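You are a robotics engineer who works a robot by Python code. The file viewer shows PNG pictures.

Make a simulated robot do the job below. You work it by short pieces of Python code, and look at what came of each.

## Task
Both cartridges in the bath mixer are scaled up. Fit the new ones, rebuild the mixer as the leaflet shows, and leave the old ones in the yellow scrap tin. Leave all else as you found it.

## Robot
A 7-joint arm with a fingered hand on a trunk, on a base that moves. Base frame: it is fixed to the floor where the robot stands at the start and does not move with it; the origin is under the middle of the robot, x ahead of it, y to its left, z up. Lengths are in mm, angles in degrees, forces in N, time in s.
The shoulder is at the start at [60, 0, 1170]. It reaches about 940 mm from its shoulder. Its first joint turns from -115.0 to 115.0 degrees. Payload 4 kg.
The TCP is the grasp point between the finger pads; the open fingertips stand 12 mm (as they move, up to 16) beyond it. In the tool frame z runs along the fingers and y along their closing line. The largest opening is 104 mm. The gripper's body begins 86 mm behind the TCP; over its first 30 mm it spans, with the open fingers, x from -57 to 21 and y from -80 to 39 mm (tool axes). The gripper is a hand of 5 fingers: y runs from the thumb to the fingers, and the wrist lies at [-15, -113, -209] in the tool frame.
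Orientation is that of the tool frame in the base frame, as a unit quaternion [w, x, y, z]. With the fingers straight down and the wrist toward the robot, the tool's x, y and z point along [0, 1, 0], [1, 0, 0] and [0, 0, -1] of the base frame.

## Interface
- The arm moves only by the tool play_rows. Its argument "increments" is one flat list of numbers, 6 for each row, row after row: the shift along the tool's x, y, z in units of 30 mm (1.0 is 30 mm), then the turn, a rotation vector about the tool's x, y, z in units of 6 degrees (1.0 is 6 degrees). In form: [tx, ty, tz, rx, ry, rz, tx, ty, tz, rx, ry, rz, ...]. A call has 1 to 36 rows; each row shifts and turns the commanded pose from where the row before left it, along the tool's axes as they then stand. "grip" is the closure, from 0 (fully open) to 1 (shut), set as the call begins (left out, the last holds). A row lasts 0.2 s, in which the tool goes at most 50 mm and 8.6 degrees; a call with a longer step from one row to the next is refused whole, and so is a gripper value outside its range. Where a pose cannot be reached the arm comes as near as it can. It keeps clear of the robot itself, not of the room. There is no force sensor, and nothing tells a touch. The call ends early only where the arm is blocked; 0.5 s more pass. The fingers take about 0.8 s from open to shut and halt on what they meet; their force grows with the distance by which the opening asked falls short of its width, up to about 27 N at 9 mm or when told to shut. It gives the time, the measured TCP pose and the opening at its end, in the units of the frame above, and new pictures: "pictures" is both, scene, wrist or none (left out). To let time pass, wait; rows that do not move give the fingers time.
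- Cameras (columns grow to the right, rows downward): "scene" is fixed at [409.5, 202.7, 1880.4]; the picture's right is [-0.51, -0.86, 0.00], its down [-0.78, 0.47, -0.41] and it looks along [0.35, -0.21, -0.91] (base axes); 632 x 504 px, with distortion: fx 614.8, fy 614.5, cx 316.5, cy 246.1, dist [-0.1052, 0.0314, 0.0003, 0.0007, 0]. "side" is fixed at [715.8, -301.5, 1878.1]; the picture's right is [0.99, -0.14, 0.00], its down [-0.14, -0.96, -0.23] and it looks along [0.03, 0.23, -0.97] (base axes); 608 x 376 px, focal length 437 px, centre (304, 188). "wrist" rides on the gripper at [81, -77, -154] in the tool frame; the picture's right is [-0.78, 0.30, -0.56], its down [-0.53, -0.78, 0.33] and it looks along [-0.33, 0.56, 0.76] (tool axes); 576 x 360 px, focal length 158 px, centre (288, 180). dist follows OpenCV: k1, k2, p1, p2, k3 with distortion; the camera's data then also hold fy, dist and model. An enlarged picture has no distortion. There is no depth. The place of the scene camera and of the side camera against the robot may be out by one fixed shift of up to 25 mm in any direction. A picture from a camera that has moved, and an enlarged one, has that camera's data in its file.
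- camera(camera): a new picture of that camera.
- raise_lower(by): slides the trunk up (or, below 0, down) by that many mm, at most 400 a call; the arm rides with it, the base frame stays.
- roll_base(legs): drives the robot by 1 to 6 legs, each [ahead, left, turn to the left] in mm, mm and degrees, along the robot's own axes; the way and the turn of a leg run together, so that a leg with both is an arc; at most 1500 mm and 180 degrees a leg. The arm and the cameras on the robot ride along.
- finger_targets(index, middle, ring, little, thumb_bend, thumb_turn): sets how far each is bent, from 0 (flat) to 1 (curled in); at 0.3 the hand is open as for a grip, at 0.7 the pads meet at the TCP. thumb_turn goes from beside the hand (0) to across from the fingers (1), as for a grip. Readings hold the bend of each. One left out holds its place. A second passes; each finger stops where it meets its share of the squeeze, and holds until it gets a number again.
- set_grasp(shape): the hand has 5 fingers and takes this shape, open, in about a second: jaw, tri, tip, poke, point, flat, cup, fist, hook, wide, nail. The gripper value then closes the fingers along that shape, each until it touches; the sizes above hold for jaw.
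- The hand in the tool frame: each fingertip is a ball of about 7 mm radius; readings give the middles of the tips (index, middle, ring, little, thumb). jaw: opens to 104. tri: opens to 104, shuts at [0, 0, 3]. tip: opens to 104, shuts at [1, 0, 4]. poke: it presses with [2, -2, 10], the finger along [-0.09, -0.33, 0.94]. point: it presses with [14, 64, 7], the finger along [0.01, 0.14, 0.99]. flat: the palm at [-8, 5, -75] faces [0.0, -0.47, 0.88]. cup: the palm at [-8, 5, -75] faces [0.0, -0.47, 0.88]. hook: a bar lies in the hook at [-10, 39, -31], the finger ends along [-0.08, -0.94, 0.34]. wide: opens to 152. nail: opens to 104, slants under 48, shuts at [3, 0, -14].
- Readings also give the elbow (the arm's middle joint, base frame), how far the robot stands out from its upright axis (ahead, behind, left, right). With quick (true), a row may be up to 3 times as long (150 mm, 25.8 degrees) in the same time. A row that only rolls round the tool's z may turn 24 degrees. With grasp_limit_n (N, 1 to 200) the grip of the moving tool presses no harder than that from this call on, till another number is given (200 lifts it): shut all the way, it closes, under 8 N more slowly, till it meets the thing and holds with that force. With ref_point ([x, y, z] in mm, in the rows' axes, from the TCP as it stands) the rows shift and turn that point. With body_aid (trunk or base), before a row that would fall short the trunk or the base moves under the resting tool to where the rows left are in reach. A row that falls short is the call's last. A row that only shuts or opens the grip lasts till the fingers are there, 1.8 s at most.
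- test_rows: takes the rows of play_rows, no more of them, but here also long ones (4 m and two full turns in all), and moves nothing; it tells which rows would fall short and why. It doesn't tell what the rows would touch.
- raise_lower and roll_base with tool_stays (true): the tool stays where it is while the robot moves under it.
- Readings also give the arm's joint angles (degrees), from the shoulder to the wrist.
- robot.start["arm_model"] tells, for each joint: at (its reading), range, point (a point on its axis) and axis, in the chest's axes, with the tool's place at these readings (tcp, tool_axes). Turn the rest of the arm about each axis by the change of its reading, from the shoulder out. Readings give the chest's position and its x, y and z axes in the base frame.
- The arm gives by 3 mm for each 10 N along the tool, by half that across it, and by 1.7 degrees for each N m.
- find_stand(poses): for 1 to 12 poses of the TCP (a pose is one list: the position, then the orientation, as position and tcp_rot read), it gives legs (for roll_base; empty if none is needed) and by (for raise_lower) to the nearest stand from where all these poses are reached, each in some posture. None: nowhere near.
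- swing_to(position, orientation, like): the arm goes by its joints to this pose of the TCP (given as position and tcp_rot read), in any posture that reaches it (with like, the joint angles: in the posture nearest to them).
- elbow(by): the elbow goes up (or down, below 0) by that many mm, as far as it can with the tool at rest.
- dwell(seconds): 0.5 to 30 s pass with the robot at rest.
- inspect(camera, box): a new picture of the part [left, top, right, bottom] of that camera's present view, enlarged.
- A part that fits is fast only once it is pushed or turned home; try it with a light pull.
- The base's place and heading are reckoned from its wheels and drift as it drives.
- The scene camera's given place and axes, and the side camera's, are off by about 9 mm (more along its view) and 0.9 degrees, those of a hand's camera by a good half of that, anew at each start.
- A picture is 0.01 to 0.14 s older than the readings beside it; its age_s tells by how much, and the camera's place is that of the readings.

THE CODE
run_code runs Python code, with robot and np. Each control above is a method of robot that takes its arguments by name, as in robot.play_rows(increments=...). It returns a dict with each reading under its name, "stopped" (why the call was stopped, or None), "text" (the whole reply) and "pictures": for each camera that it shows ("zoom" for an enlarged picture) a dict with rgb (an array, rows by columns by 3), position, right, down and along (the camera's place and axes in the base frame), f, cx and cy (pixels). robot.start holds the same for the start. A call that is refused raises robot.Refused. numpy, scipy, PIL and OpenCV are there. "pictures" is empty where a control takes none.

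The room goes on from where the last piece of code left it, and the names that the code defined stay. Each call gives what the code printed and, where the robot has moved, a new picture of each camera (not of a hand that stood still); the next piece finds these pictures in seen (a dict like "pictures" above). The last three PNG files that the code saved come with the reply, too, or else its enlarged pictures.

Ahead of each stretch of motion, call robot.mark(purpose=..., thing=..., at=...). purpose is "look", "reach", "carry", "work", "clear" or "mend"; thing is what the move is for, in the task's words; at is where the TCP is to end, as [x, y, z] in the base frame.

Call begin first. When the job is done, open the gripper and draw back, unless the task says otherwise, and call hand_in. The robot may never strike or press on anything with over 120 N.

Request:
begin()

```text
The code runs in /workdir/runs/start0.
time_s: 0.0
position: [354.0, 324.3, 1127.3]
tcp_rot: [0.001, 0.707, 0.707, 0.0]
width: 103.6
shape: jaw
bend: [0.3, 0.3, 0.3, 0.3, 0.3, 0.97]
fingertips: [[6.0, 58.3, 2.6], [-10.3, 59.4, 4.4], [-27.5, 58.3, -0.3], [-43.2, 56.3, -18.5], [0.4, -59.2, 2.6]]
joint angles: [-49.0, 9.3, 11.7, 111.4, -46.5, 49.3, 88.4]
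elbow: [95.7, 42.2, 1514.2]
trunk travel left (down, up): [-750.0, 240.0]
robot x, y, heading: [-1.0, 0.2, -0.1]
stands out: [431.0, 276.0, 356.0, 276.0]
chest position: [-0.2, 1.3, 1170.0]
chest axes: [[1.0, 0.0, -0.0006], [0.0, 1.0, -0.0014], [0.0006, 0.0014, 1.0]]
at 0 s; pictures: scene, wrist, side
```

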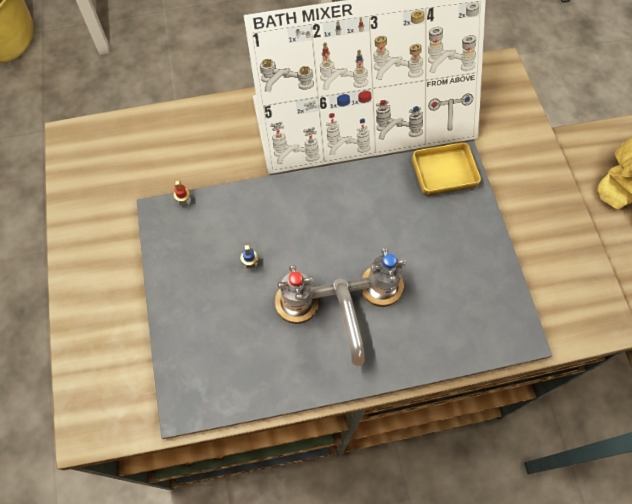

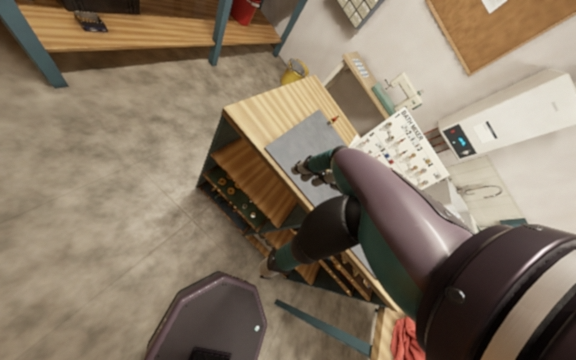

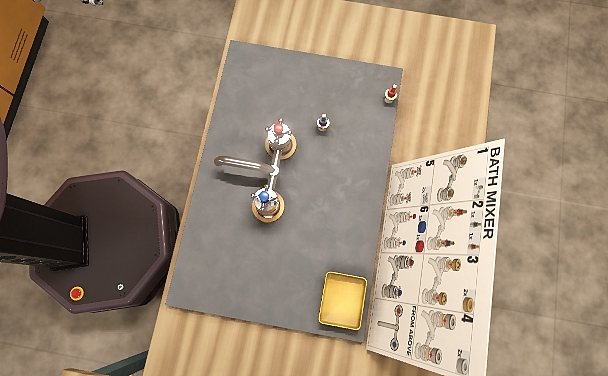

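```python
from PIL import Image
import json
print(robot.start.keys())
print(robot.start['arm_model'])
for k,v in robot.start['pictures'].items():
    print(k,{a:b for a,b in v.items() if a!='rgb'})
def z(cam,box,name):
    r=robot.inspect(camera=cam,box=box)
    p=r['pictures']['zoom']
    Image.fromarray(p['rgb']).save(name+'.png')
    print(p['rgb'].shape,{a:b for a,b in p.items() if a!='rgb'})
    return p
p1=z('scene',[240,0,490,180],'a')
p2=z('scene',[260,230,420,375],'b')
p3=z('side',[205,105,345,230],'c')
```

```text
dict_keys(['stopped', 'text', 'time_s', 'position', 'tcp_rot', 'width', 'shape', 'bend', 'fingertips', 'joint angles', 'elbow', 'trunk travel left (down, up)', 'robot x, y, heading', 'stands out', 'chest position', 'chest axes', 'pictures', 'arm_model'])
{'at': [-48.99, 9.28, 11.67, 111.43, -46.45, 49.31, 88.38], 'range': [[-112.0, 112.0], [-18.0, 155.0], [-147.0, 147.0], [2.0, 152.0], [-164.0, 164.0], [-115.0, 115.0], [-172.0, 172.0]], 'point': [[59.4, -1.5, -99.9], [59.3, -1.7, 0.1], [70.4, 10.9, 103.8], [96.2, 40.4, 345.6], [142.1, 125.4, 288.9], [239.6, 306.0, 168.5], [281.8, 306.1, 112.6]], 'axis': [[0.0006, 0.0014, -1.0], [-0.7546, 0.6562, 0.0005], [0.1052, 0.1203, 0.9871], [-0.87, 0.4919, 0.0328], [0.4098, 0.7588, -0.5063], [-0.798, 0.0294, -0.602], [0.6023, 0.0013, -0.7983]], 'slides': [False, False, False, False, False, False, False], 'tcp': [353.2, 321.3, -40.7], 'tool_axes': [[0.0, 1.0, 0.0017], [1.0, 0.0, 0.0006], [0.0006, 0.0017, -1.0]]}
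scene {'position': array([ 409.5,  202.7, 1880.4]), 'right': array([-0.514 , -0.8578,  0.    ]), 'down': array([-0.7811,  0.4681, -0.4133]), 'along': array([ 0.3545, -0.2124, -0.9106]), 'f': 614.8, 'cx': 316.5, 'cy': 246.1, 'fy': 614.5, 'dist': array([-0.1052,  0.0314,  0.0003,  0.0007,  0.    ]), 'model': 'radial', 'age_s': 0.025}
wrist {'position': array([ 278.1,  405.6, 1281.4]), 'right': array([ 0.297 , -0.7747,  0.5583]), 'down': array([-0.7768, -0.5361, -0.3305]), 'along': array([ 0.5553, -0.3355, -0.761 ]), 'f': 158.3, 'cx': 288.0, 'cy': 180.0, 'age_s': 0.038}
side {'position': array([ 715.8, -301.5, 1878.1]), 'right': array([ 0.9895, -0.1445,  0.    ]), 'down': array([-0.1405, -0.9625, -0.2319]), 'along': array([ 0.0335,  0.2295, -0.9727]), 'f': 436.7, 'cx': 304.0, 'cy': 188.0, 'age_s': 0.026}
(504, 632, 3) {'position': array([ 409.5,  202.7, 1880.4]), 'right': array([-0.514 , -0.8578,  0.    ]), 'down': array([-0.7811,  0.4681, -0.4133]), 'along': array([ 0.3545, -0.2124, -0.9106]), 'f': 1519.2, 'cx': 192.8, 'cy': 645.8, 'age_s': 0.025}
(504, 632, 3) {'position': array([ 409.5,  202.7, 1880.4]), 'right': array([-0.514 , -0.8578,  0.    ]), 'down': array([-0.7811,  0.4681, -0.4133]), 'along': array([ 0.3545, -0.2124, -0.9106]), 'f': 2122.4, 'cx': 234.1, 'cy': 55.8, 'age_s': 0.025}
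(376, 608, 3) {'position': array([ 715.8, -301.5, 1878.1]), 'right': array([ 0.9895, -0.1445,  0.    ]), 'down': array([-0.1405, -0.9625, -0.2319]), 'along': array([ 0.0335,  0.2295, -0.9727]), 'f': 1313.5, 'cx': 391.2, 'cy': 249.7, 'age_s': 0.026}
at 0 s; pictures: a.png, b.png, c.png
```

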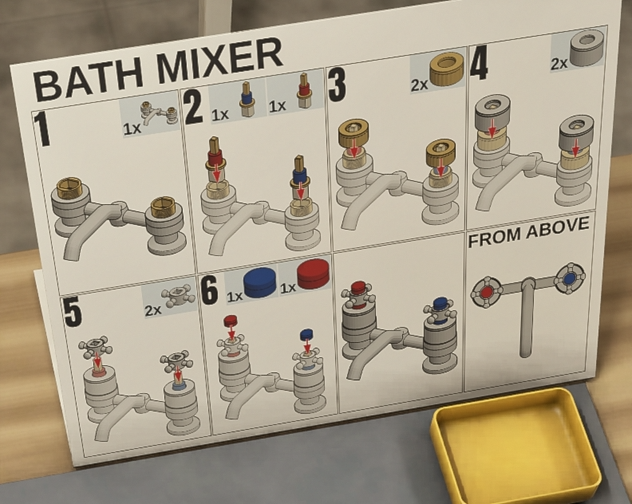

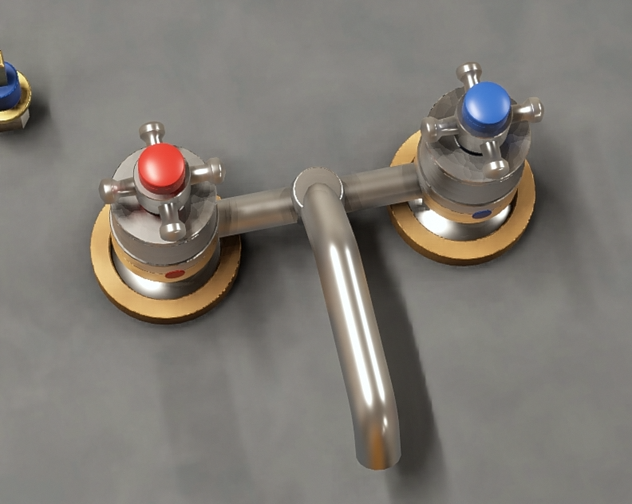

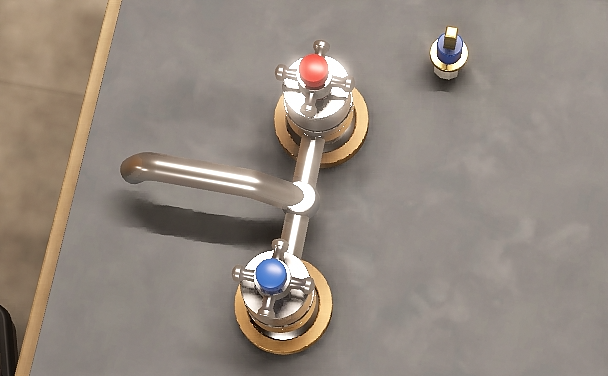

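```python
p=z('scene',[250,20,375,105],'a')
p=z('scene',[365,0,490,90],'b')
p=z('scene',[255,85,380,175],'c')
```

```text
(504, 632, 3) {'position': array([ 409.5,  202.7, 1880.4]), 'right': array([-0.514 , -0.8578,  0.    ]), 'down': array([-0.7811,  0.4681, -0.4133]), 'along': array([ 0.3545, -0.2124, -0.9106]), 'f': 3061.9, 'cx': 336.6, 'cy': 1177.9, 'age_s': 0.025}
(504, 632, 3) {'position': array([ 409.5,  202.7, 1880.4]), 'right': array([-0.514 , -0.8578,  0.    ]), 'down': array([-0.7811,  0.4681, -0.4133]), 'along': array([ 0.3545, -0.2124, -0.9106]), 'f': 3015.1, 'cx': -239.7, 'cy': 1256.8, 'age_s': 0.025}
(504, 632, 3) {'position': array([ 409.5,  202.7, 1880.4]), 'right': array([-0.514 , -0.8578,  0.    ]), 'down': array([-0.7811,  0.4681, -0.4133]), 'along': array([ 0.3545, -0.2124, -0.9106]), 'f': 3082.8, 'cx': 311.0, 'cy': 838.1, 'age_s': 0.025}
at 0 s; pictures: a.png, b.png, c.png
```

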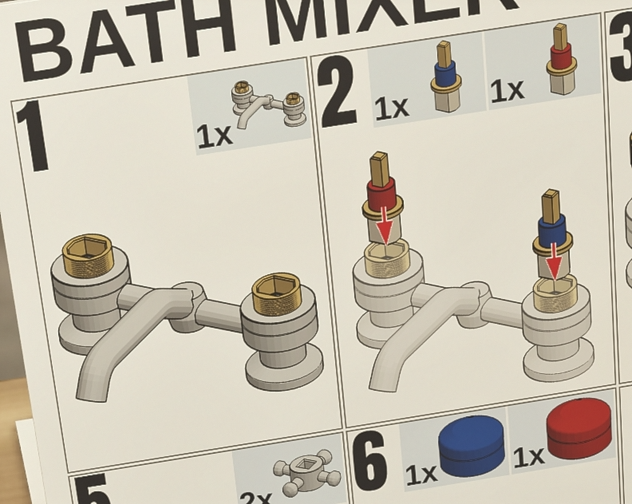

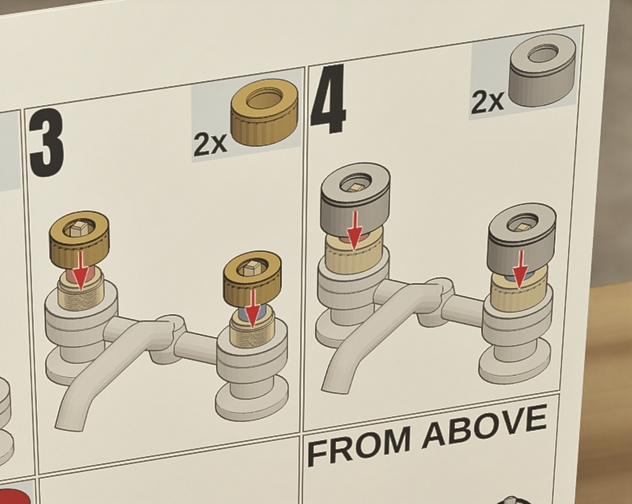

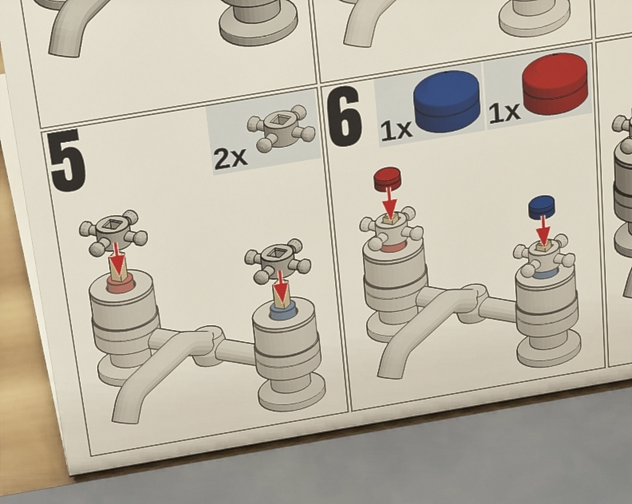

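```python
p=z('scene',[370,70,485,160],'a')
p=z('scene',[155,172,205,212],'b')
p=z('scene',[225,236,275,276],'c')
```

```text
(504, 632, 3) {'position': array([ 409.5,  202.7, 1880.4]), 'right': array([-0.514 , -0.8578,  0.    ]), 'down': array([-0.7811,  0.4681, -0.4133]), 'along': array([ 0.3545, -0.2124, -0.9106]), 'f': 3305.2, 'cx': -288.5, 'cy': 965.6, 'age_s': 0.025}
(504, 632, 3) {'position': array([ 409.5,  202.7, 1880.4]), 'right': array([-0.514 , -0.8578,  0.    ]), 'down': array([-0.7811,  0.4681, -0.4133]), 'along': array([ 0.3545, -0.2124, -0.9106]), 'f': 7608.7, 'cx': 2017.8, 'cy': 927.0, 'age_s': 0.025}
(504, 632, 3) {'position': array([ 409.5,  202.7, 1880.4]), 'right': array([-0.514 , -0.8578,  0.    ]), 'down': array([-0.7811,  0.4681, -0.4133]), 'along': array([ 0.3545, -0.2124, -0.9106]), 'f': 7732.1, 'cx': 1154.3, 'cy': 127.1, 'age_s': 0.025}
at 0 s; pictures: a.png, b.png, c.png
```

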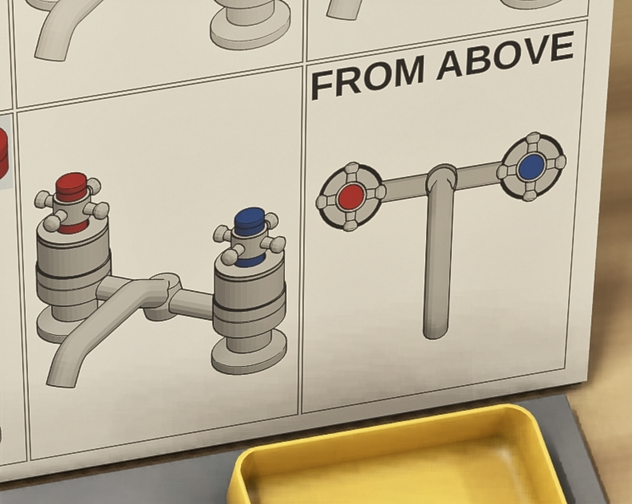

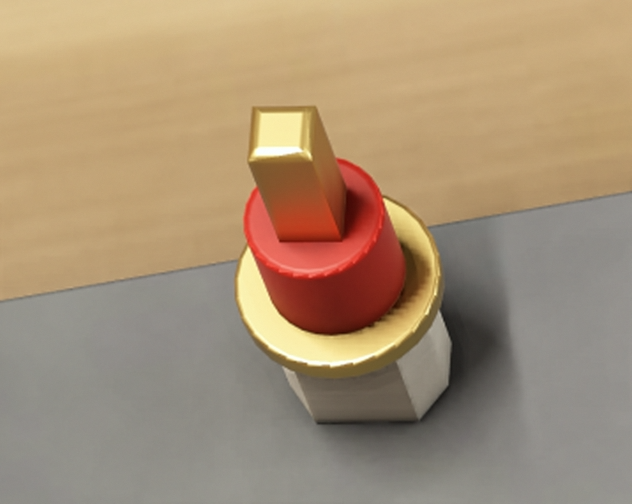

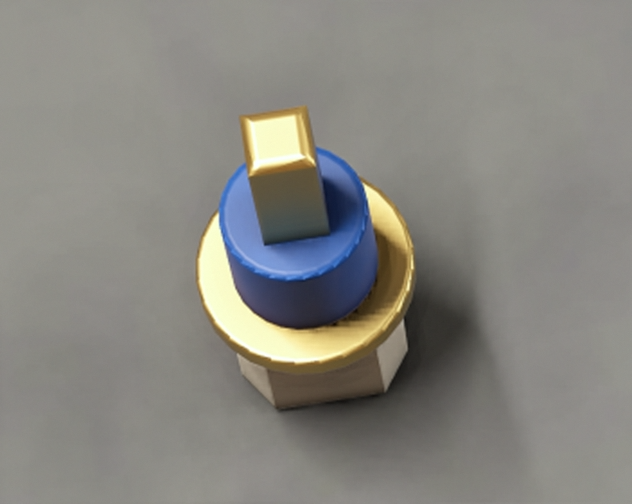

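```python
def z(cam,box,name=None):
    r=robot.inspect(camera=cam,box=box)
    p=r['pictures']['zoom']
    if name: Image.fromarray(p['rgb']).save(name+'.png')
    return p
sR=z('scene',[258,262,336,326],'a')
sB=z('scene',[346,244,424,308],'b')
dR=z('side',[245,112,320,164],'c')
for p in (sR,sB,dR): print(p['f'],p['cx'],p['cy'])
```

```text
4831.3 469.7 -125.3
4818.4 -222.3 16.7
3157.4 459.5 549.5
at 0 s; pictures: a.png, b.png, c.png
```

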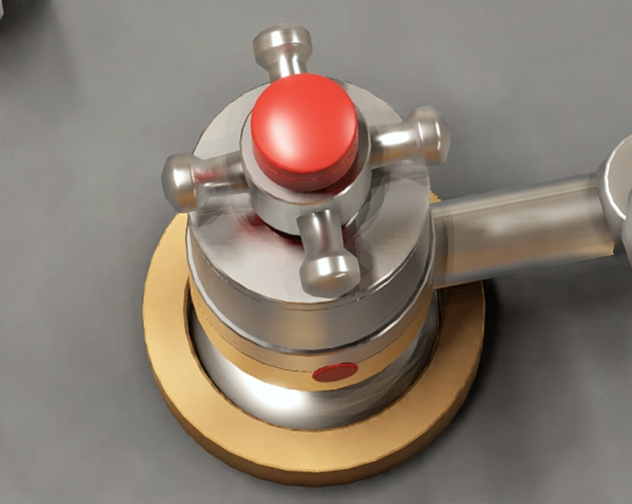

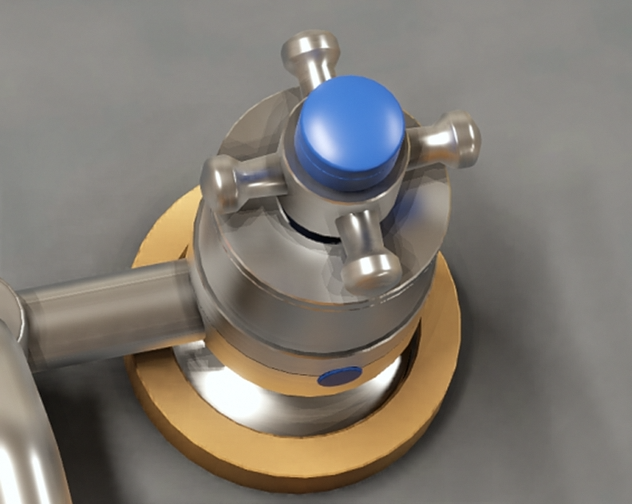

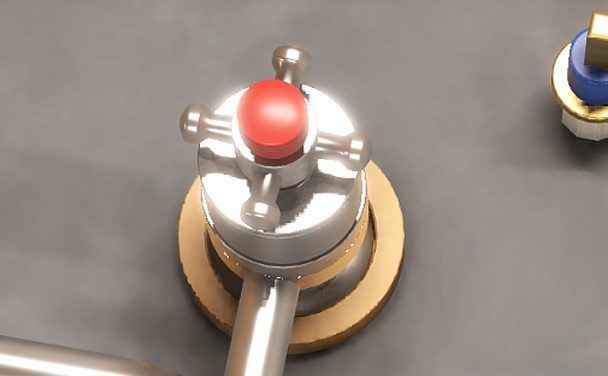

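```python
dB=z('side',[230,178,305,228],'a')
dcR=z('side',[367,78,415,108],'b')
dcB=z('side',[299,108,347,138],'c')
scR=z('scene',[155,172,205,212])
scB=z('scene',[225,236,275,276])
for p in (dB,dcR,dcB): print(p['f'],p['cx'],p['cy'])
```

```text
3283.6 578.5 75.2
5472.7 -786.4 1378.7
5472.7 65.9 1002.7
at 0 s; pictures: a.png, b.png, c.png
```

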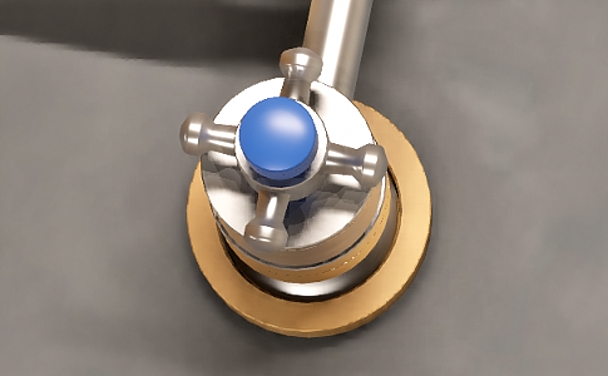

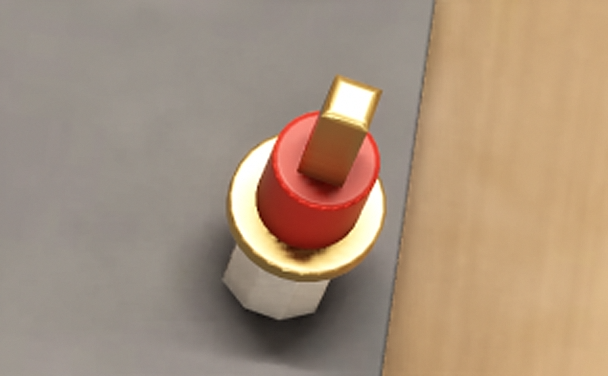

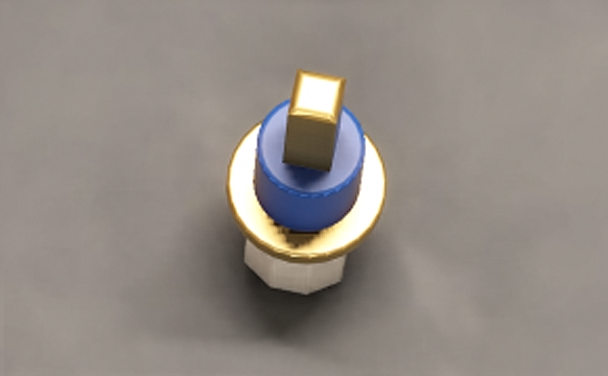

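```python
import cv2
from scipy.spatial.transform import Rotation as Rot
def ray(p,u,v):
    if 'dist' in p and p.get('dist') is not None:
        K=np.array([[p['f'],0,p['cx']],[0,p.get('fy',p['f']),p['cy']],[0,0,1]])
        x,y=cv2.undistortPoints(np.array([[[u,v]]],float),K,np.array(p['dist']))[0,0]
    else:
        x,y=(u-p['cx'])/p['f'],(v-p['cy'])/p['f']
    d=x*np.array(p['right'])+y*np.array(p['down'])+np.array(p['along'])
    return np.array(p['position'],float),d/np.linalg.norm(d)
def tri(*obs):
    A=np.zeros((3,3));b=np.zeros(3);rs=[]
    for p,u,v in obs:
        o,d=ray(p,u,v);M=np.eye(3)-np.outer(d,d);A+=M;b+=M@o;rs.append((o,M))
    X=np.linalg.solve(A,b)
    return X,[np.linalg.norm(M@(X-o)) for o,M in rs]
def onz(p,u,v,zz):
    o,d=ray(p,u,v);return o+d*(zz-o[2])/d[2]
def proj(p,X):
    q=np.array(X,float)-p['position'];c=np.array([q@p['right'],q@p['down'],q@p['along']])
    x,y=c[0]/c[2],c[1]/c[2]
    if p.get('dist') is not None:
        k1,k2,p1,p2,k3=p['dist'];r2=x*x+y*y;s=1+k1*r2+k2*r2*r2
        x,y=x*s+2*p1*x*y+p2*(r2+2*x*x),y*s+p1*(r2+2*y*y)+2*p2*x*y
    return np.array([p['f']*x+p['cx'],p.get('fy',p['f'])*y+p['cy']])
np.set_printoptions(precision=2,suppress=True)
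S0=robot.start['pictures']['scene'];D0=robot.start['pictures']['side'];W0=robot.start['pictures']['wrist']
print('capR',tri((sR,304,123),(dR,273,112)))
print('capB',tri((sB,353,124),(dB,277,133)))
print('cartR top',tri((scR,282,132),(dcR,352,99)))
print('cartB top',tri((scB,279,138),(dcB,318,94)))
for a,b in [((137,199),(403,68)),((163,438),(230,40)),((551,356),(166,304))]:
    print('mat',tri((S0,*a),(D0,*b)))
print('knobs R')
for a,b in [((283,48),(355,152)),((181,183),(291,62)),((330,270),(196,123)),((430,136),(260,214))]:
    print(tri((sR,*a),(dR,*b)))
print('knobs B')
for a,b in [((311,53),(370,165)),((222,184),(301,65)),((372,270),(196,133)),((461,139),(266,233))]:
    print(tri((sB,*a),(dB,*b)))
```

```text
capR (array([ 716.51,   49.21, 1000.84]), [np.float64(7.072972903294862), np.float64(7.072972903294892)])
capB (array([668.02, -93.58, 996.67]), [np.float64(7.436927408113456), np.float64(7.436927408113495)])
cartR top (array([995.04, 129.97, 953.13]), [np.float64(5.783533247347613), np.float64(5.783533247347452)])
cartB top (array([823.06,  82.56, 950.89]), [np.float64(6.710034566605898), np.float64(6.710034566606137)])
mat (array([1043.78,  205.  ,  887.77]), [np.float64(5.5950893175581635), np.float64(5.595089317558134)])
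mat (array([626.99, 344.16, 892.15]), [np.float64(8.461136886033088), np.float64(8.461136886032948)])
mat (array([ 414.75, -277.21,  865.85]), [np.float64(9.850532877484774), np.float64(9.850532877484726)])
knobs R
(array([739.49,  41.11, 980.73]), [np.float64(7.447416344377823), np.float64(7.447416344377706)])
(array([724.47,  72.8 , 980.86]), [np.float64(7.7831378188272975), np.float64(7.783137818827541)])
(array([693.38,  56.84, 981.87]), [np.float64(7.595337813386662), np.float64(7.59533781338648)])
(array([708.37,  25.5 , 980.56]), [np.float64(7.164270960525887), np.float64(7.164270960526024)])
knobs B
(array([ 691.56, -101.72,  976.45]), [np.float64(7.559463712979771), np.float64(7.559463712979779)])
(array([676.24, -70.19, 976.81]), [np.float64(7.829354390300347), np.float64(7.829354390300338)])
(array([644.78, -85.68, 977.83]), [np.float64(7.937505630028748), np.float64(7.937505630028543)])
(array([ 660.1 , -117.08,  976.91]), [np.float64(7.232860959569109), np.float64(7.232860959568777)])
at 0 s; pictures: none, as the robot has not moved
```

```python
p=z('scene',[256,54,316,94],'a')
p=z('scene',[316,14,372,74],'b')
p=z('side',[440,145,500,235])
Image.fromarray(np.rot90(p['rgb'],1)).resize((752,1216),Image.LANCZOS).save('c.png')
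```

```text
at 0 s; pictures: a.png, b.png, c.png
```

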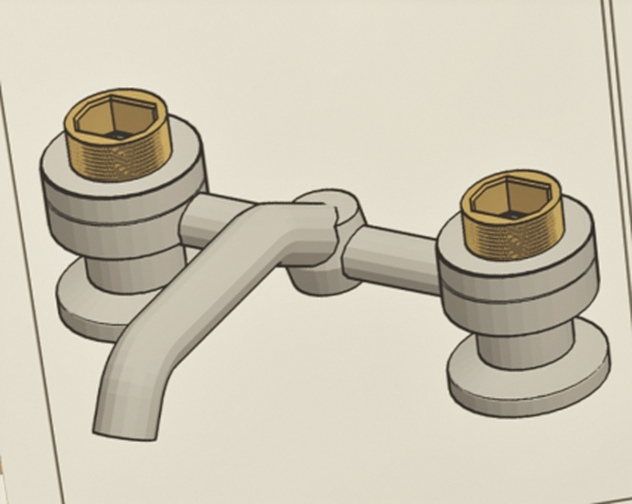

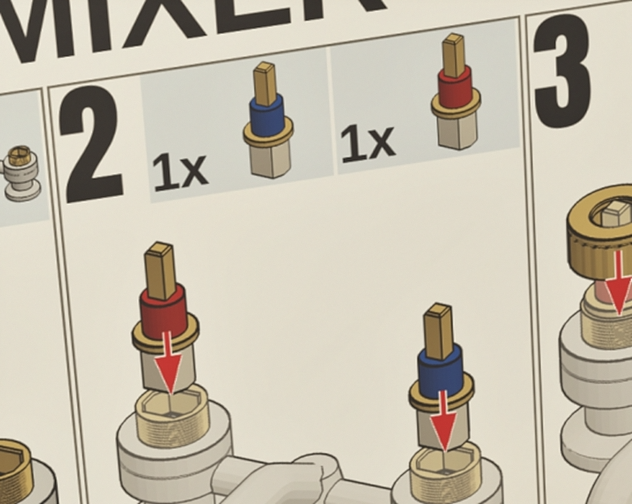

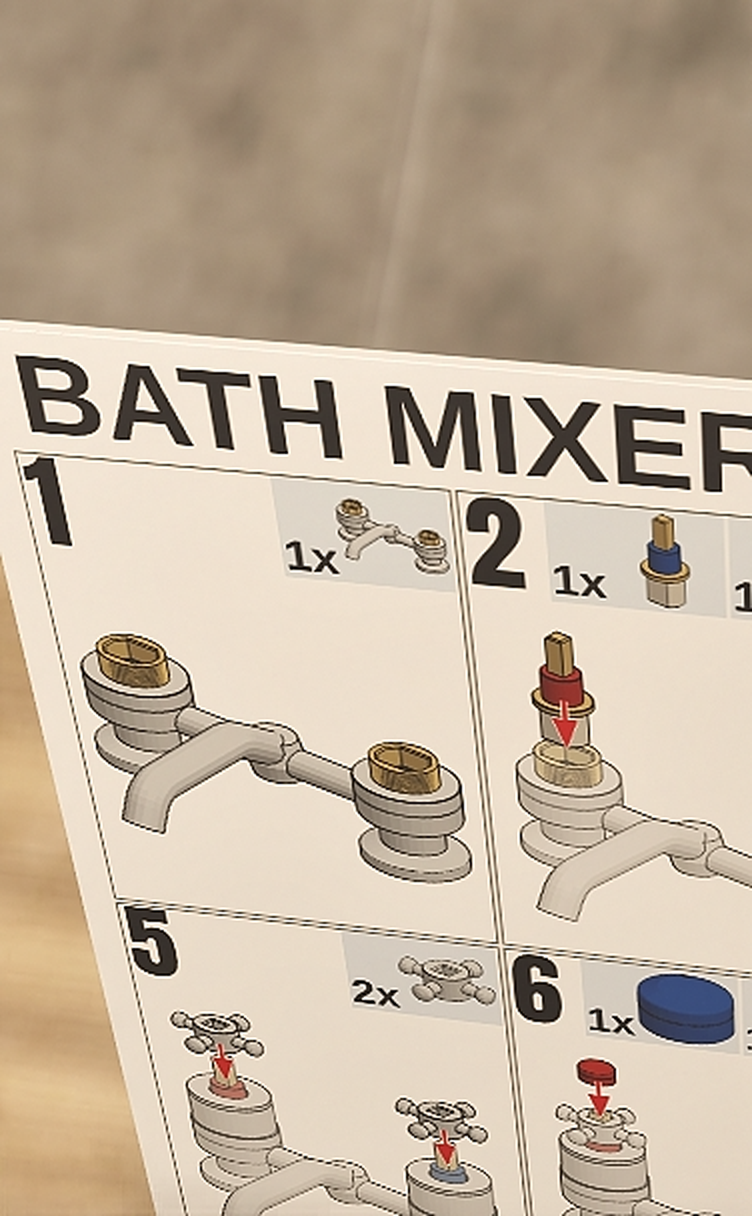

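```python
w1=z('wrist',[250,100,378,220],'a')
w2=z('wrist',[240,200,368,290],'b')
w3=z('wrist',[310,100,460,200],'c')
for p in (w1,w2,w3): print(p['f'],p['cx'],p['cy'],p['position'],p['right'],p['down'],p['along'])
print(robot.start['text'])
```

```text
474.8 210.0 240.0 [ 278.1  405.6 1281.4] [ 0.3  -0.77  0.56] [-0.78 -0.54 -0.33] [ 0.56 -0.34 -0.76]
633.1 224.0 -80.0 [ 278.1  405.6 1281.4] [ 0.3  -0.77  0.56] [-0.78 -0.54 -0.33] [ 0.56 -0.34 -0.76]
569.8 -61.2 288.0 [ 278.1  405.6 1281.4] [ 0.3  -0.77  0.56] [-0.78 -0.54 -0.33] [ 0.56 -0.34 -0.76]
time_s: 0.0
position: [354.0, 324.3, 1127.3]
tcp_rot: [0.001, 0.707, 0.707, 0.0]
width: 103.6
shape: jaw
bend: [0.3, 0.3, 0.3, 0.3, 0.3, 0.97]
fingertips: [[6.0, 58.3, 2.6], [-10.3, 59.4, 4.4], [-27.5, 58.3, -0.3], [-43.2, 56.3, -18.5], [0.4, -59.2, 2.6]]
joint angles: [-49.0, 9.3, 11.7, 111.4, -46.5, 49.3, 88.4]
elbow: [95.7, 42.2, 1514.2]
trunk travel left (down, up): [-750.0, 240.0]
robot x, y, heading: [-1.0, 0.2, -0.1]
stands out: [431.0, 276.0, 356.0, 276.0]
chest position: [-0.2, 1.3, 1170.0]
chest axes: [[1.0, 0.0, -0.0006], [0.0, 1.0, -0.0014], [0.0006, 0.0014, 1.0]]
at 0 s; pictures: a.png, b.png, c.png
```

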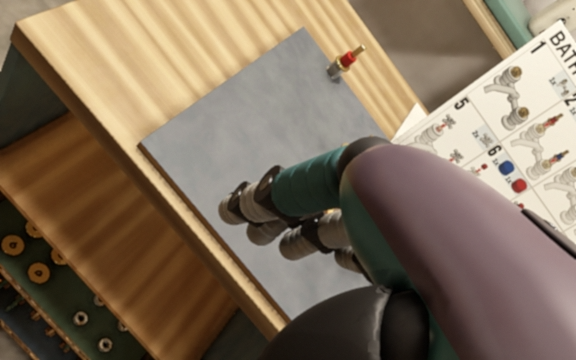

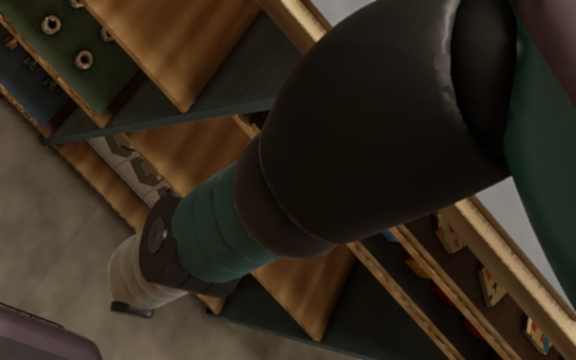

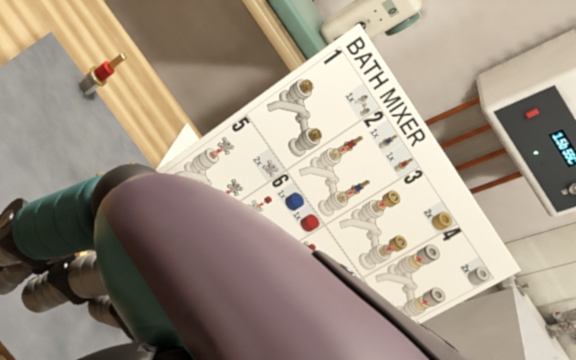

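```python
from scipy.optimize import least_squares
AM=robot.start['arm_model']
q0=np.array(AM['at']);AX=np.array(AM['axis']);AX/=np.linalg.norm(AX,axis=1)[:,None];PT=np.array(AM['point']);RNG=np.array(AM['range'])
T0p=np.array(AM['tcp']);T0R=np.array(AM['tool_axes']).T
def fk(q,full=False):
    R=np.eye(3);t=np.zeros(3);pts=[]
    for i in range(7):
        pts.append(R@PT[i]+t)
        Ri=Rot.from_rotvec(AX[i]*np.radians(q[i]-q0[i])).as_matrix()
        t=R@(PT[i]-Ri@PT[i])+t;R=R@Ri
    if full: return R@T0p+t,R@T0R,np.array(pts)
    return R@T0p+t,R@T0R
def Rdown(yaw):
    # yaw: heading of the tool's y axis (thumb->fingers) in the base frame, degrees
    return Rot.from_euler('z',yaw,degrees=True).as_matrix()@np.array([[0,1,0],[1,0,0],[0,0,-1.]])
def ik(p,R,qi):
    def f(q):
        a,b=fk(q);return np.r_[a-p,200*Rot.from_matrix(b@R.T).as_rotvec(),0.002*(q-qi)]
    s=least_squares(f,np.clip(qi,RNG[:,0]+.1,RNG[:,1]-.1),bounds=(RNG[:,0],RNG[:,1]))
    return s.x,np.linalg.norm(s.fun[:6])
# yaw range about a vertical axis for several distances / heights relative to chest
for rel in ([480,0,-200],[550,0,-200],[630,0,-200],[550,0,-320],[480,0,-320],[550,150,-200],[550,-150,-200]):
    rel=np.array(rel,float);q,e=ik(rel,Rdown(0),q0);out=[]
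    for sgn in (1,-1):
        qq=q.copy();last=0
        for y in range(0,181,10):
            qn,e=ik(rel,Rdown(sgn*y),qq)
            if e>1: break
            qq=qn;last=sgn*y
        out.append((last,np.round(qq)))
    print(rel,np.round(q),out)
```

```text
[ 480.    0. -200.] [-22.  27. -27. 128. -49. -15.  52.] [(180, array([ -18.,   52.,  -25.,   80., -164.,  -90.,  -11.])), (-180, array([-33.,  62., -54.,  80.,  36.,  97., 154.]))]
[ 550.    0. -200.] [ -8.  32. -12. 115. -63.  -7.  65.] [(180, array([ -12.,   61.,  -22.,   61., -164.,  -99.,   -8.])), (-180, array([-18.,  63., -33.,  61.,  24., 101., 167.]))]
[ 630.    0. -200.] [ 14.  41.  16.  98. -59.   9.  51.] [(170, array([   2.,   77.,    8.,   24.,   -0.,  115., -168.])), (-170, array([ -5.,  76.,  -8.,  27.,   2., 114., 171.]))]
[ 550.    0. -320.] [-21.  55. -27. 112. -35. -26.  49.] [(180, array([ -17.,   76.,  -32.,   57., -151.,  -92.,  -13.])), (-180, array([-22.,  80., -46.,  57.,  41.,  96., 161.]))]
[ 480.    0. -320.] [-26.  54. -30. 124. -27. -35.  43.] [(180, array([ -24.,   70.,  -37.,   78., -147.,  -83.,  -20.])), (-180, array([-33.,  78., -54.,  78.,  48.,  90., 151.]))]
[ 550.  150. -200.] [-35.  35. -18. 110. -62.   4.  83.] [(180, array([ -20.,   63.,   -9.,   53., -164., -101.,   11.])), (-180, array([-39.,  76., -62.,  53.,  56., 114., 172.]))]
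[ 550. -150. -200.] [ 11.  36. -16. 108. -92. -21.  79.] [(180, array([  -2.,   65.,  -33.,   56., -164., -100.,  -25.])), (-180, array([  6.,  62., -13.,  56.,   2.,  99., 163.]))]
at 0 s; pictures: none, as the robot has not moved
```

```python
def sheet(ps,name,cols=2):
    ims=[Image.fromarray(p['rgb']) for p in ps]
    w=max(i.width for i in ims);h=max(i.height for i in ims);rows=(len(ims)+cols-1)//cols
    S=Image.new('RGB',(w*cols,h*rows))
    for k,i in enumerate(ims): S.paste(i,((k%cols)*w,(k//cols)*h))
    S.save(name+'.png')
def zc(cam,u,v,hw):
    return z(cam,[int(u-hw),int(v-hw*0.75),int(u+hw),int(v+hw*0.75)])
ms=[zc('scene',137,199,45),zc('scene',163,438,45),zc('scene',551,356,45),zc('scene',448,165,50)]
md=[zc('side',403,68,45),zc('side',230,40,45),zc('side',166,304,45),zc('side',344,305,55)]
sheet(ms,'a');sheet(md,'b')
```

```text
at 0 s; pictures: a.png, b.png
```

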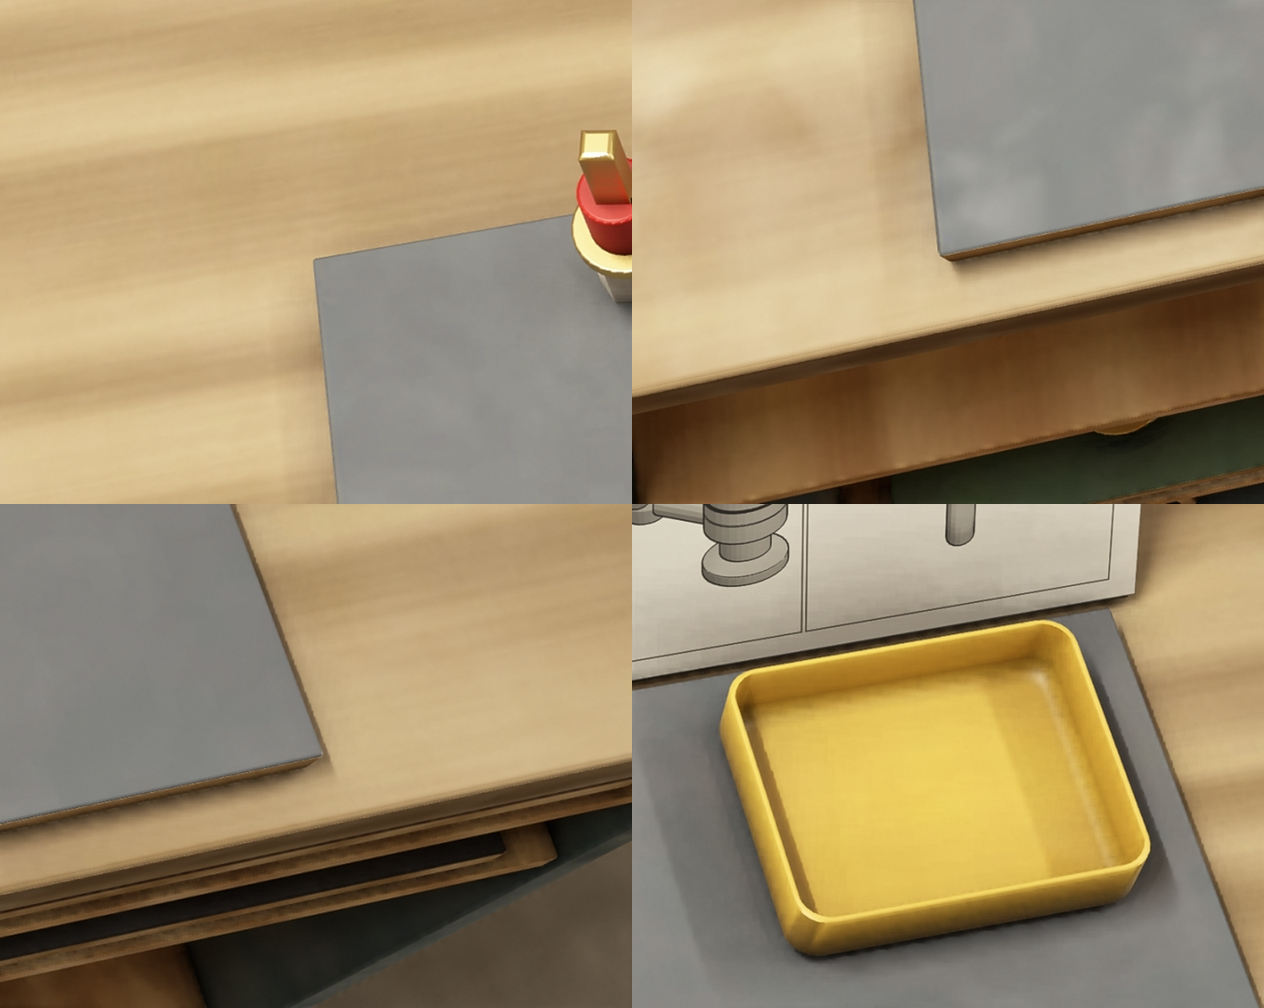

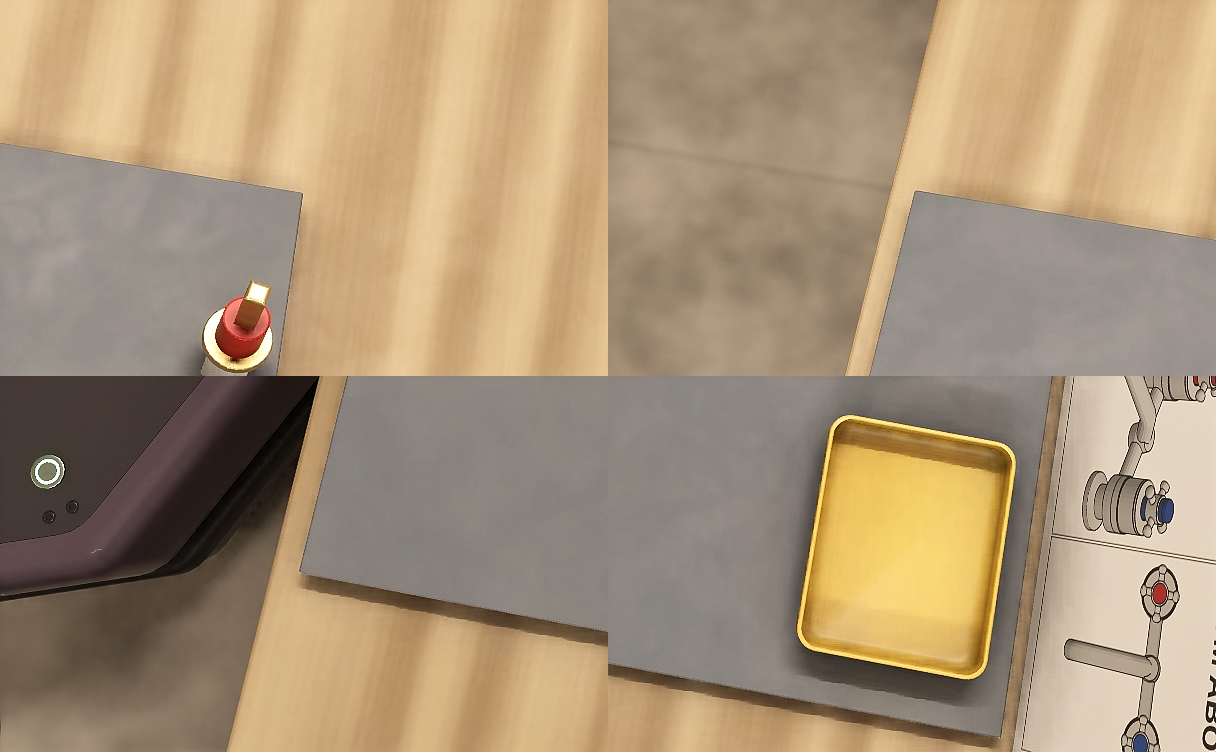

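```python
def camR(p): 
    R=np.array([p['right'],p['down'],p['along']],float).T
    U,_,Vt=np.linalg.svd(R);return U@Vt
def qR(q): return Rot.from_quat([q[1],q[2],q[3],q[0]]).as_matrix()
def kind(p):
    if np.linalg.norm(np.array(p['position'])-S0['position'])<1: return 'scene'
    if np.linalg.norm(np.array(p['position'])-D0['position'])<1: return 'side'
    return 'wrist'
CAL={'scene':np.zeros(6),'side':np.zeros(6),'wrist':np.zeros(6),'shift':np.zeros(3)}
def cor(p,C=None):
    C=C or CAL;k=kind(p);R=camR(p);d=C[k]
    o=np.array(p['position'])+R@d[:3]+(C['shift'] if k!='wrist' else 0)
    R2=R@Rot.from_rotvec(np.radians(d[3:])).as_matrix()
    q=dict(p);q['position']=o;q['right'],q['down'],q['along']=R2.T
    return q
OBS=[] # (name,pic,u,v,sigma px)
def ob(n,p,u,v,s=1.5): OBS.append((n,p,u,v,s))
ob('capR',sR,304,123,2);ob('capR',dR,273,112,2);ob('capB',sB,353,124,2);ob('capB',dB,277,133,2)
ob('cR',scR,282,132,2);ob('cR',dcR,352,99,2);ob('cB',scB,279,138,2);ob('cB',dcB,318,94,2)
ob('mA',ms[0],314,260);ob('mB',ms[1],940-632,253);ob('mC',ms[2],322,754-504);ob('mD',ms[3],1110-632,610-504)
ob('mA',md[0],302,193);ob('mB',md[1],915-608,191);ob('mC',md[2],300,571-376);ob('mD',md[3],1000-608,737-376)
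ob('mA',w1,304,26);ob('mB',w1,140,144);ob('cR',w1,364,47)
SAMEZ=[['mA','mB','mC','mD'],['capR','capB'],['cR','cB']]
KNOWN={}
def BA(verbose=True):
    names=sorted({o[0] for o in OBS});X0=[]
    for n in names:
        os_=[(cor(o[1]),o[2],o[3]) for o in OBS if o[0]==n]
        X0.append(KNOWN[n][0] if n in KNOWN else tri(*os_)[0])
    def unpack(x):
        C={'scene':x[:6],'side':x[6:12],'wrist':x[12:18],'shift':x[18:21]}
        return C,dict(zip(names,x[21:].reshape(-1,3)))
    def f(x):
        C,P=unpack(x);r=[];cache={}
        for n,p,u,v,s in OBS:
            if id(p) not in cache: cache[id(p)]=cor(p,C)
            r+=list((proj(cache[id(p)],P[n])-[u,v])/s)
        for k in('scene','side'): r+=list(C[k]/[4,4,7,.55,.55,.55])
        r+=list(C['wrist']/[2.5,2.5,4,.35,.35,.35]);r+=list(C['shift']/12)
        for g in SAMEZ:
            g=[n for n in g if n in P]
            for n in g[1:]: r.append((P[n][2]-P[g[0]][2])/0.3)
        for n,(X,s) in KNOWN.items():
            if n in P: r+=list((P[n]-X)/s)
        return np.array(r)
    s=least_squares(f,np.r_[CAL['scene'],CAL['side'],CAL['wrist'],CAL['shift'],np.ravel(X0)])
    C,P=unpack(s.x);CAL.update(C)
    sd=np.sqrt(np.diag(np.linalg.inv(s.jac.T@s.jac)))
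    if verbose:
        print(C,'cost',s.cost)
        for i,n in enumerate(names): print(n,P[n],sd[21+3*i:24+3*i],[ (kind(o[1])[:2],np.round(s.fun[2*j:2*j+2]*o[4],1).tolist()) for j,o in enumerate(OBS) if o[0]==n])
    return P
P=BA()
print(np.linalg.norm(P['mA']-P['mB']),np.linalg.norm(P['mC']-P['mB']),np.degrees(np.arctan2(*(P['mA']-P['mB'])[1::-1])),np.linalg.norm(P['capR']-P['capB']))
zm=P['mA'][2]
print('bench edge',onz(cor(S0),57,470,zm-6),onz(cor(S0),632,345,zm-6),'leg foot',onz(cor(S0),528,468,0))
print('tin',onz(cor(S0),447,168,zm+25))
```

```text
{'scene': array([ 2.57,  0.84, -6.27, -0.01,  0.36, -0.63]), 'side': array([ 1.86, -1.36,  5.11,  0.01,  0.26,  0.09]), 'wrist': array([ 0.04, -0.15,  0.51, -0.24, -0.02,  0.22]), 'shift': array([-5.48,  0.41,  1.89])} cost 3.4201899570411163
cB [818.74  79.77 949.78] [7.89 5.42 8.02] [('sc', [-0.1, -0.2]), ('si', [-0.3, 0.0])]
cR [991.95 128.21 949.79] [9.42 5.4  8.02] [('sc', [-0.5, 0.1]), ('si', [-0.1, 0.5]), ('wr', [0.6, 0.4])]
capB [ 663.24  -96.93 1000.97] [6.75 6.53 7.69] [('sc', [0.3, 0.3]), ('si', [0.5, -0.3])]
capR [ 711.91   46.08 1000.96] [7.01 5.56 7.69] [('sc', [0.1, -0.1]), ('si', [-0.0, -0.2])]
mA [1042.05  205.05  879.48] [10.31  5.13  8.96] [('sc', [0.1, -0.1]), ('si', [0.1, -0.3]), ('wr', [-0.4, 0.9])]
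mB [623.33 346.54 879.48] [6.57 4.18 8.98] [('sc', [0.2, 0.1]), ('si', [0.2, 0.1]), ('wr', [-0.2, -0.9])]
mC [ 410.49 -281.1   879.47] [5.83 8.15 8.96] [('sc', [-0.1, -0.1]), ('si', [-0.3, 0.0])]
mD [ 828.26 -423.34  879.48] [8.58 9.64 8.98] [('sc', [0.2, 0.2]), ('si', [0.3, -0.2])]
441.98368621540004 662.7412426044945 -18.670142748956987 151.06254636673518
bench edge [661.84 515.92 873.48] [ 350.72 -418.78  873.48] leg foot [ 187.85 -423.5     0.  ]
tin [ 794.36 -326.29  904.48]
at 0 s; pictures: none, as the robot has not moved
```

```python
LOG=[]
ST={}
def rd(r,show=True):
    ST['r']=r;ST['p']=np.array(r['position']);ST['R']=qR(r['tcp_rot']);LOG.append({k:v for k,v in r.items() if k!='pictures'})
    if show:
        R=ST['R'];tilt=np.degrees(Rot.from_matrix(R@Rdown(yawof(R)).T).as_rotvec())
        print('t',r['time_s'],'stop',r['stopped'],'p',ST['p'],'yaw %.1f'%yawof(R),'tilt',tilt[:2],'w',r['width'],'cmd',ST.get('cp'))
        print('  tips',r['fingertips'],'bend',r['bend']);print('  q',r['joint angles'],'elbow',r['elbow'],'chest',r['chest position'])
    return r
def yawof(R): return np.degrees(np.arctan2(R[1,1],R[0,1]))
print(robot.find_stand(poses=[[992,128,935,0,.707,.707,0]]).get('text'))
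robot.mark(purpose='reach',thing='bath mixer',at=[605,291,1127])
# one arc whose chord ends near (165,100)
a=np.radians(-18.7);M=np.array([[np.sin(a),-(1-np.cos(a))],[1-np.cos(a),np.sin(a)]])/a
leg=np.linalg.solve(M,[163,100]);print(leg)
r=rd(robot.roll_base(legs=[[float(leg[0]),float(leg[1]),-18.7]]));print(r['text'])
```

```text
legs: [[225.0, 150.0, 0.0]]
by: 0.0
[145.23 125.71]
t 2.0 stop None p [ 602.5  296.  1128.9] yaw -18.3 tilt [-0.13  0.19] w 103.7 cmd None
  tips [[6.0, 58.3, 2.6], [-10.3, 59.4, 4.4], [-27.5, 58.3, -0.3], [-43.2, 56.3, -18.5], [0.4, -59.2, 2.6]] bend [0.3, 0.3, 0.3, 0.3, 0.3, 0.97]
  q [-49.0, 9.4, 11.7, 111.3, -46.4, 49.4, 88.2] elbow [269.8, 107.4, 1514.8] chest [164.2, 101.6, 1169.1]
time_s: 2.0
position: [602.5, 296.0, 1128.9]
tcp_rot: [0.0, 0.811, 0.586, -0.002]
width: 103.7
shape: jaw
bend: [0.3, 0.3, 0.3, 0.3, 0.3, 0.97]
fingertips: [[6.0, 58.3, 2.6], [-10.3, 59.4, 4.4], [-27.5, 58.3, -0.3], [-43.2, 56.3, -18.5], [0.4, -59.2, 2.6]]
joint angles: [-49.0, 9.4, 11.7, 111.3, -46.4, 49.4, 88.2]
elbow: [269.8, 107.4, 1514.8]
trunk travel left (down, up): [-750.0, 240.0]
robot x, y, heading: [164.0, 101.5, -18.2]
stands out: [431.0, 276.0, 357.0, 276.0]
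chest position: [164.2, 101.6, 1169.1]
chest axes: [[0.9489, -0.3155, -0.0008], [0.3155, 0.9489, -0.0016], [0.0013, 0.0013, 1.0]]
at 2 s; pictures: scene, wrist, side
```

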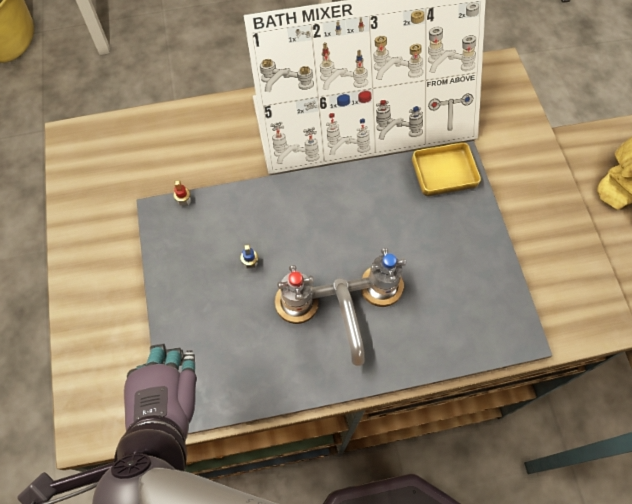

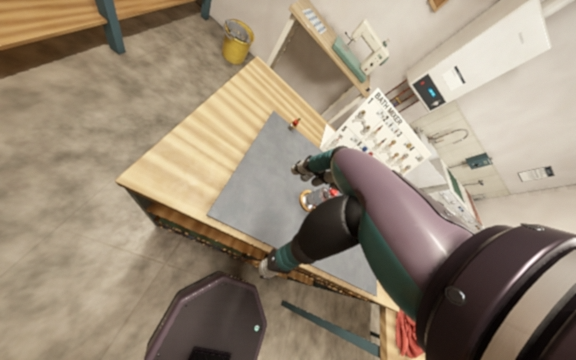

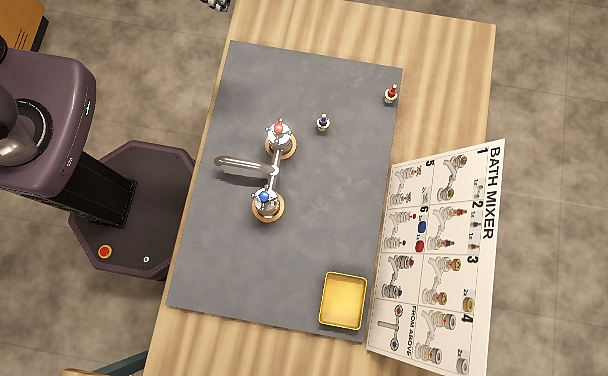

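```python
wa=z('wrist',[240,95,336,155]);wb=z('wrist',[190,185,286,245]);wc=z('wrist',[325,255,421,315]);wd=z('wrist',[285,165,381,225])
sheet([wa,wb,wc,wd],'a')
sh=z('scene',[120,335,220,415]);dh=z('side',[190,0,250,37])
sheet([sh,dh],'b')
```

```text
at 2 s; pictures: a.png, b.png
```

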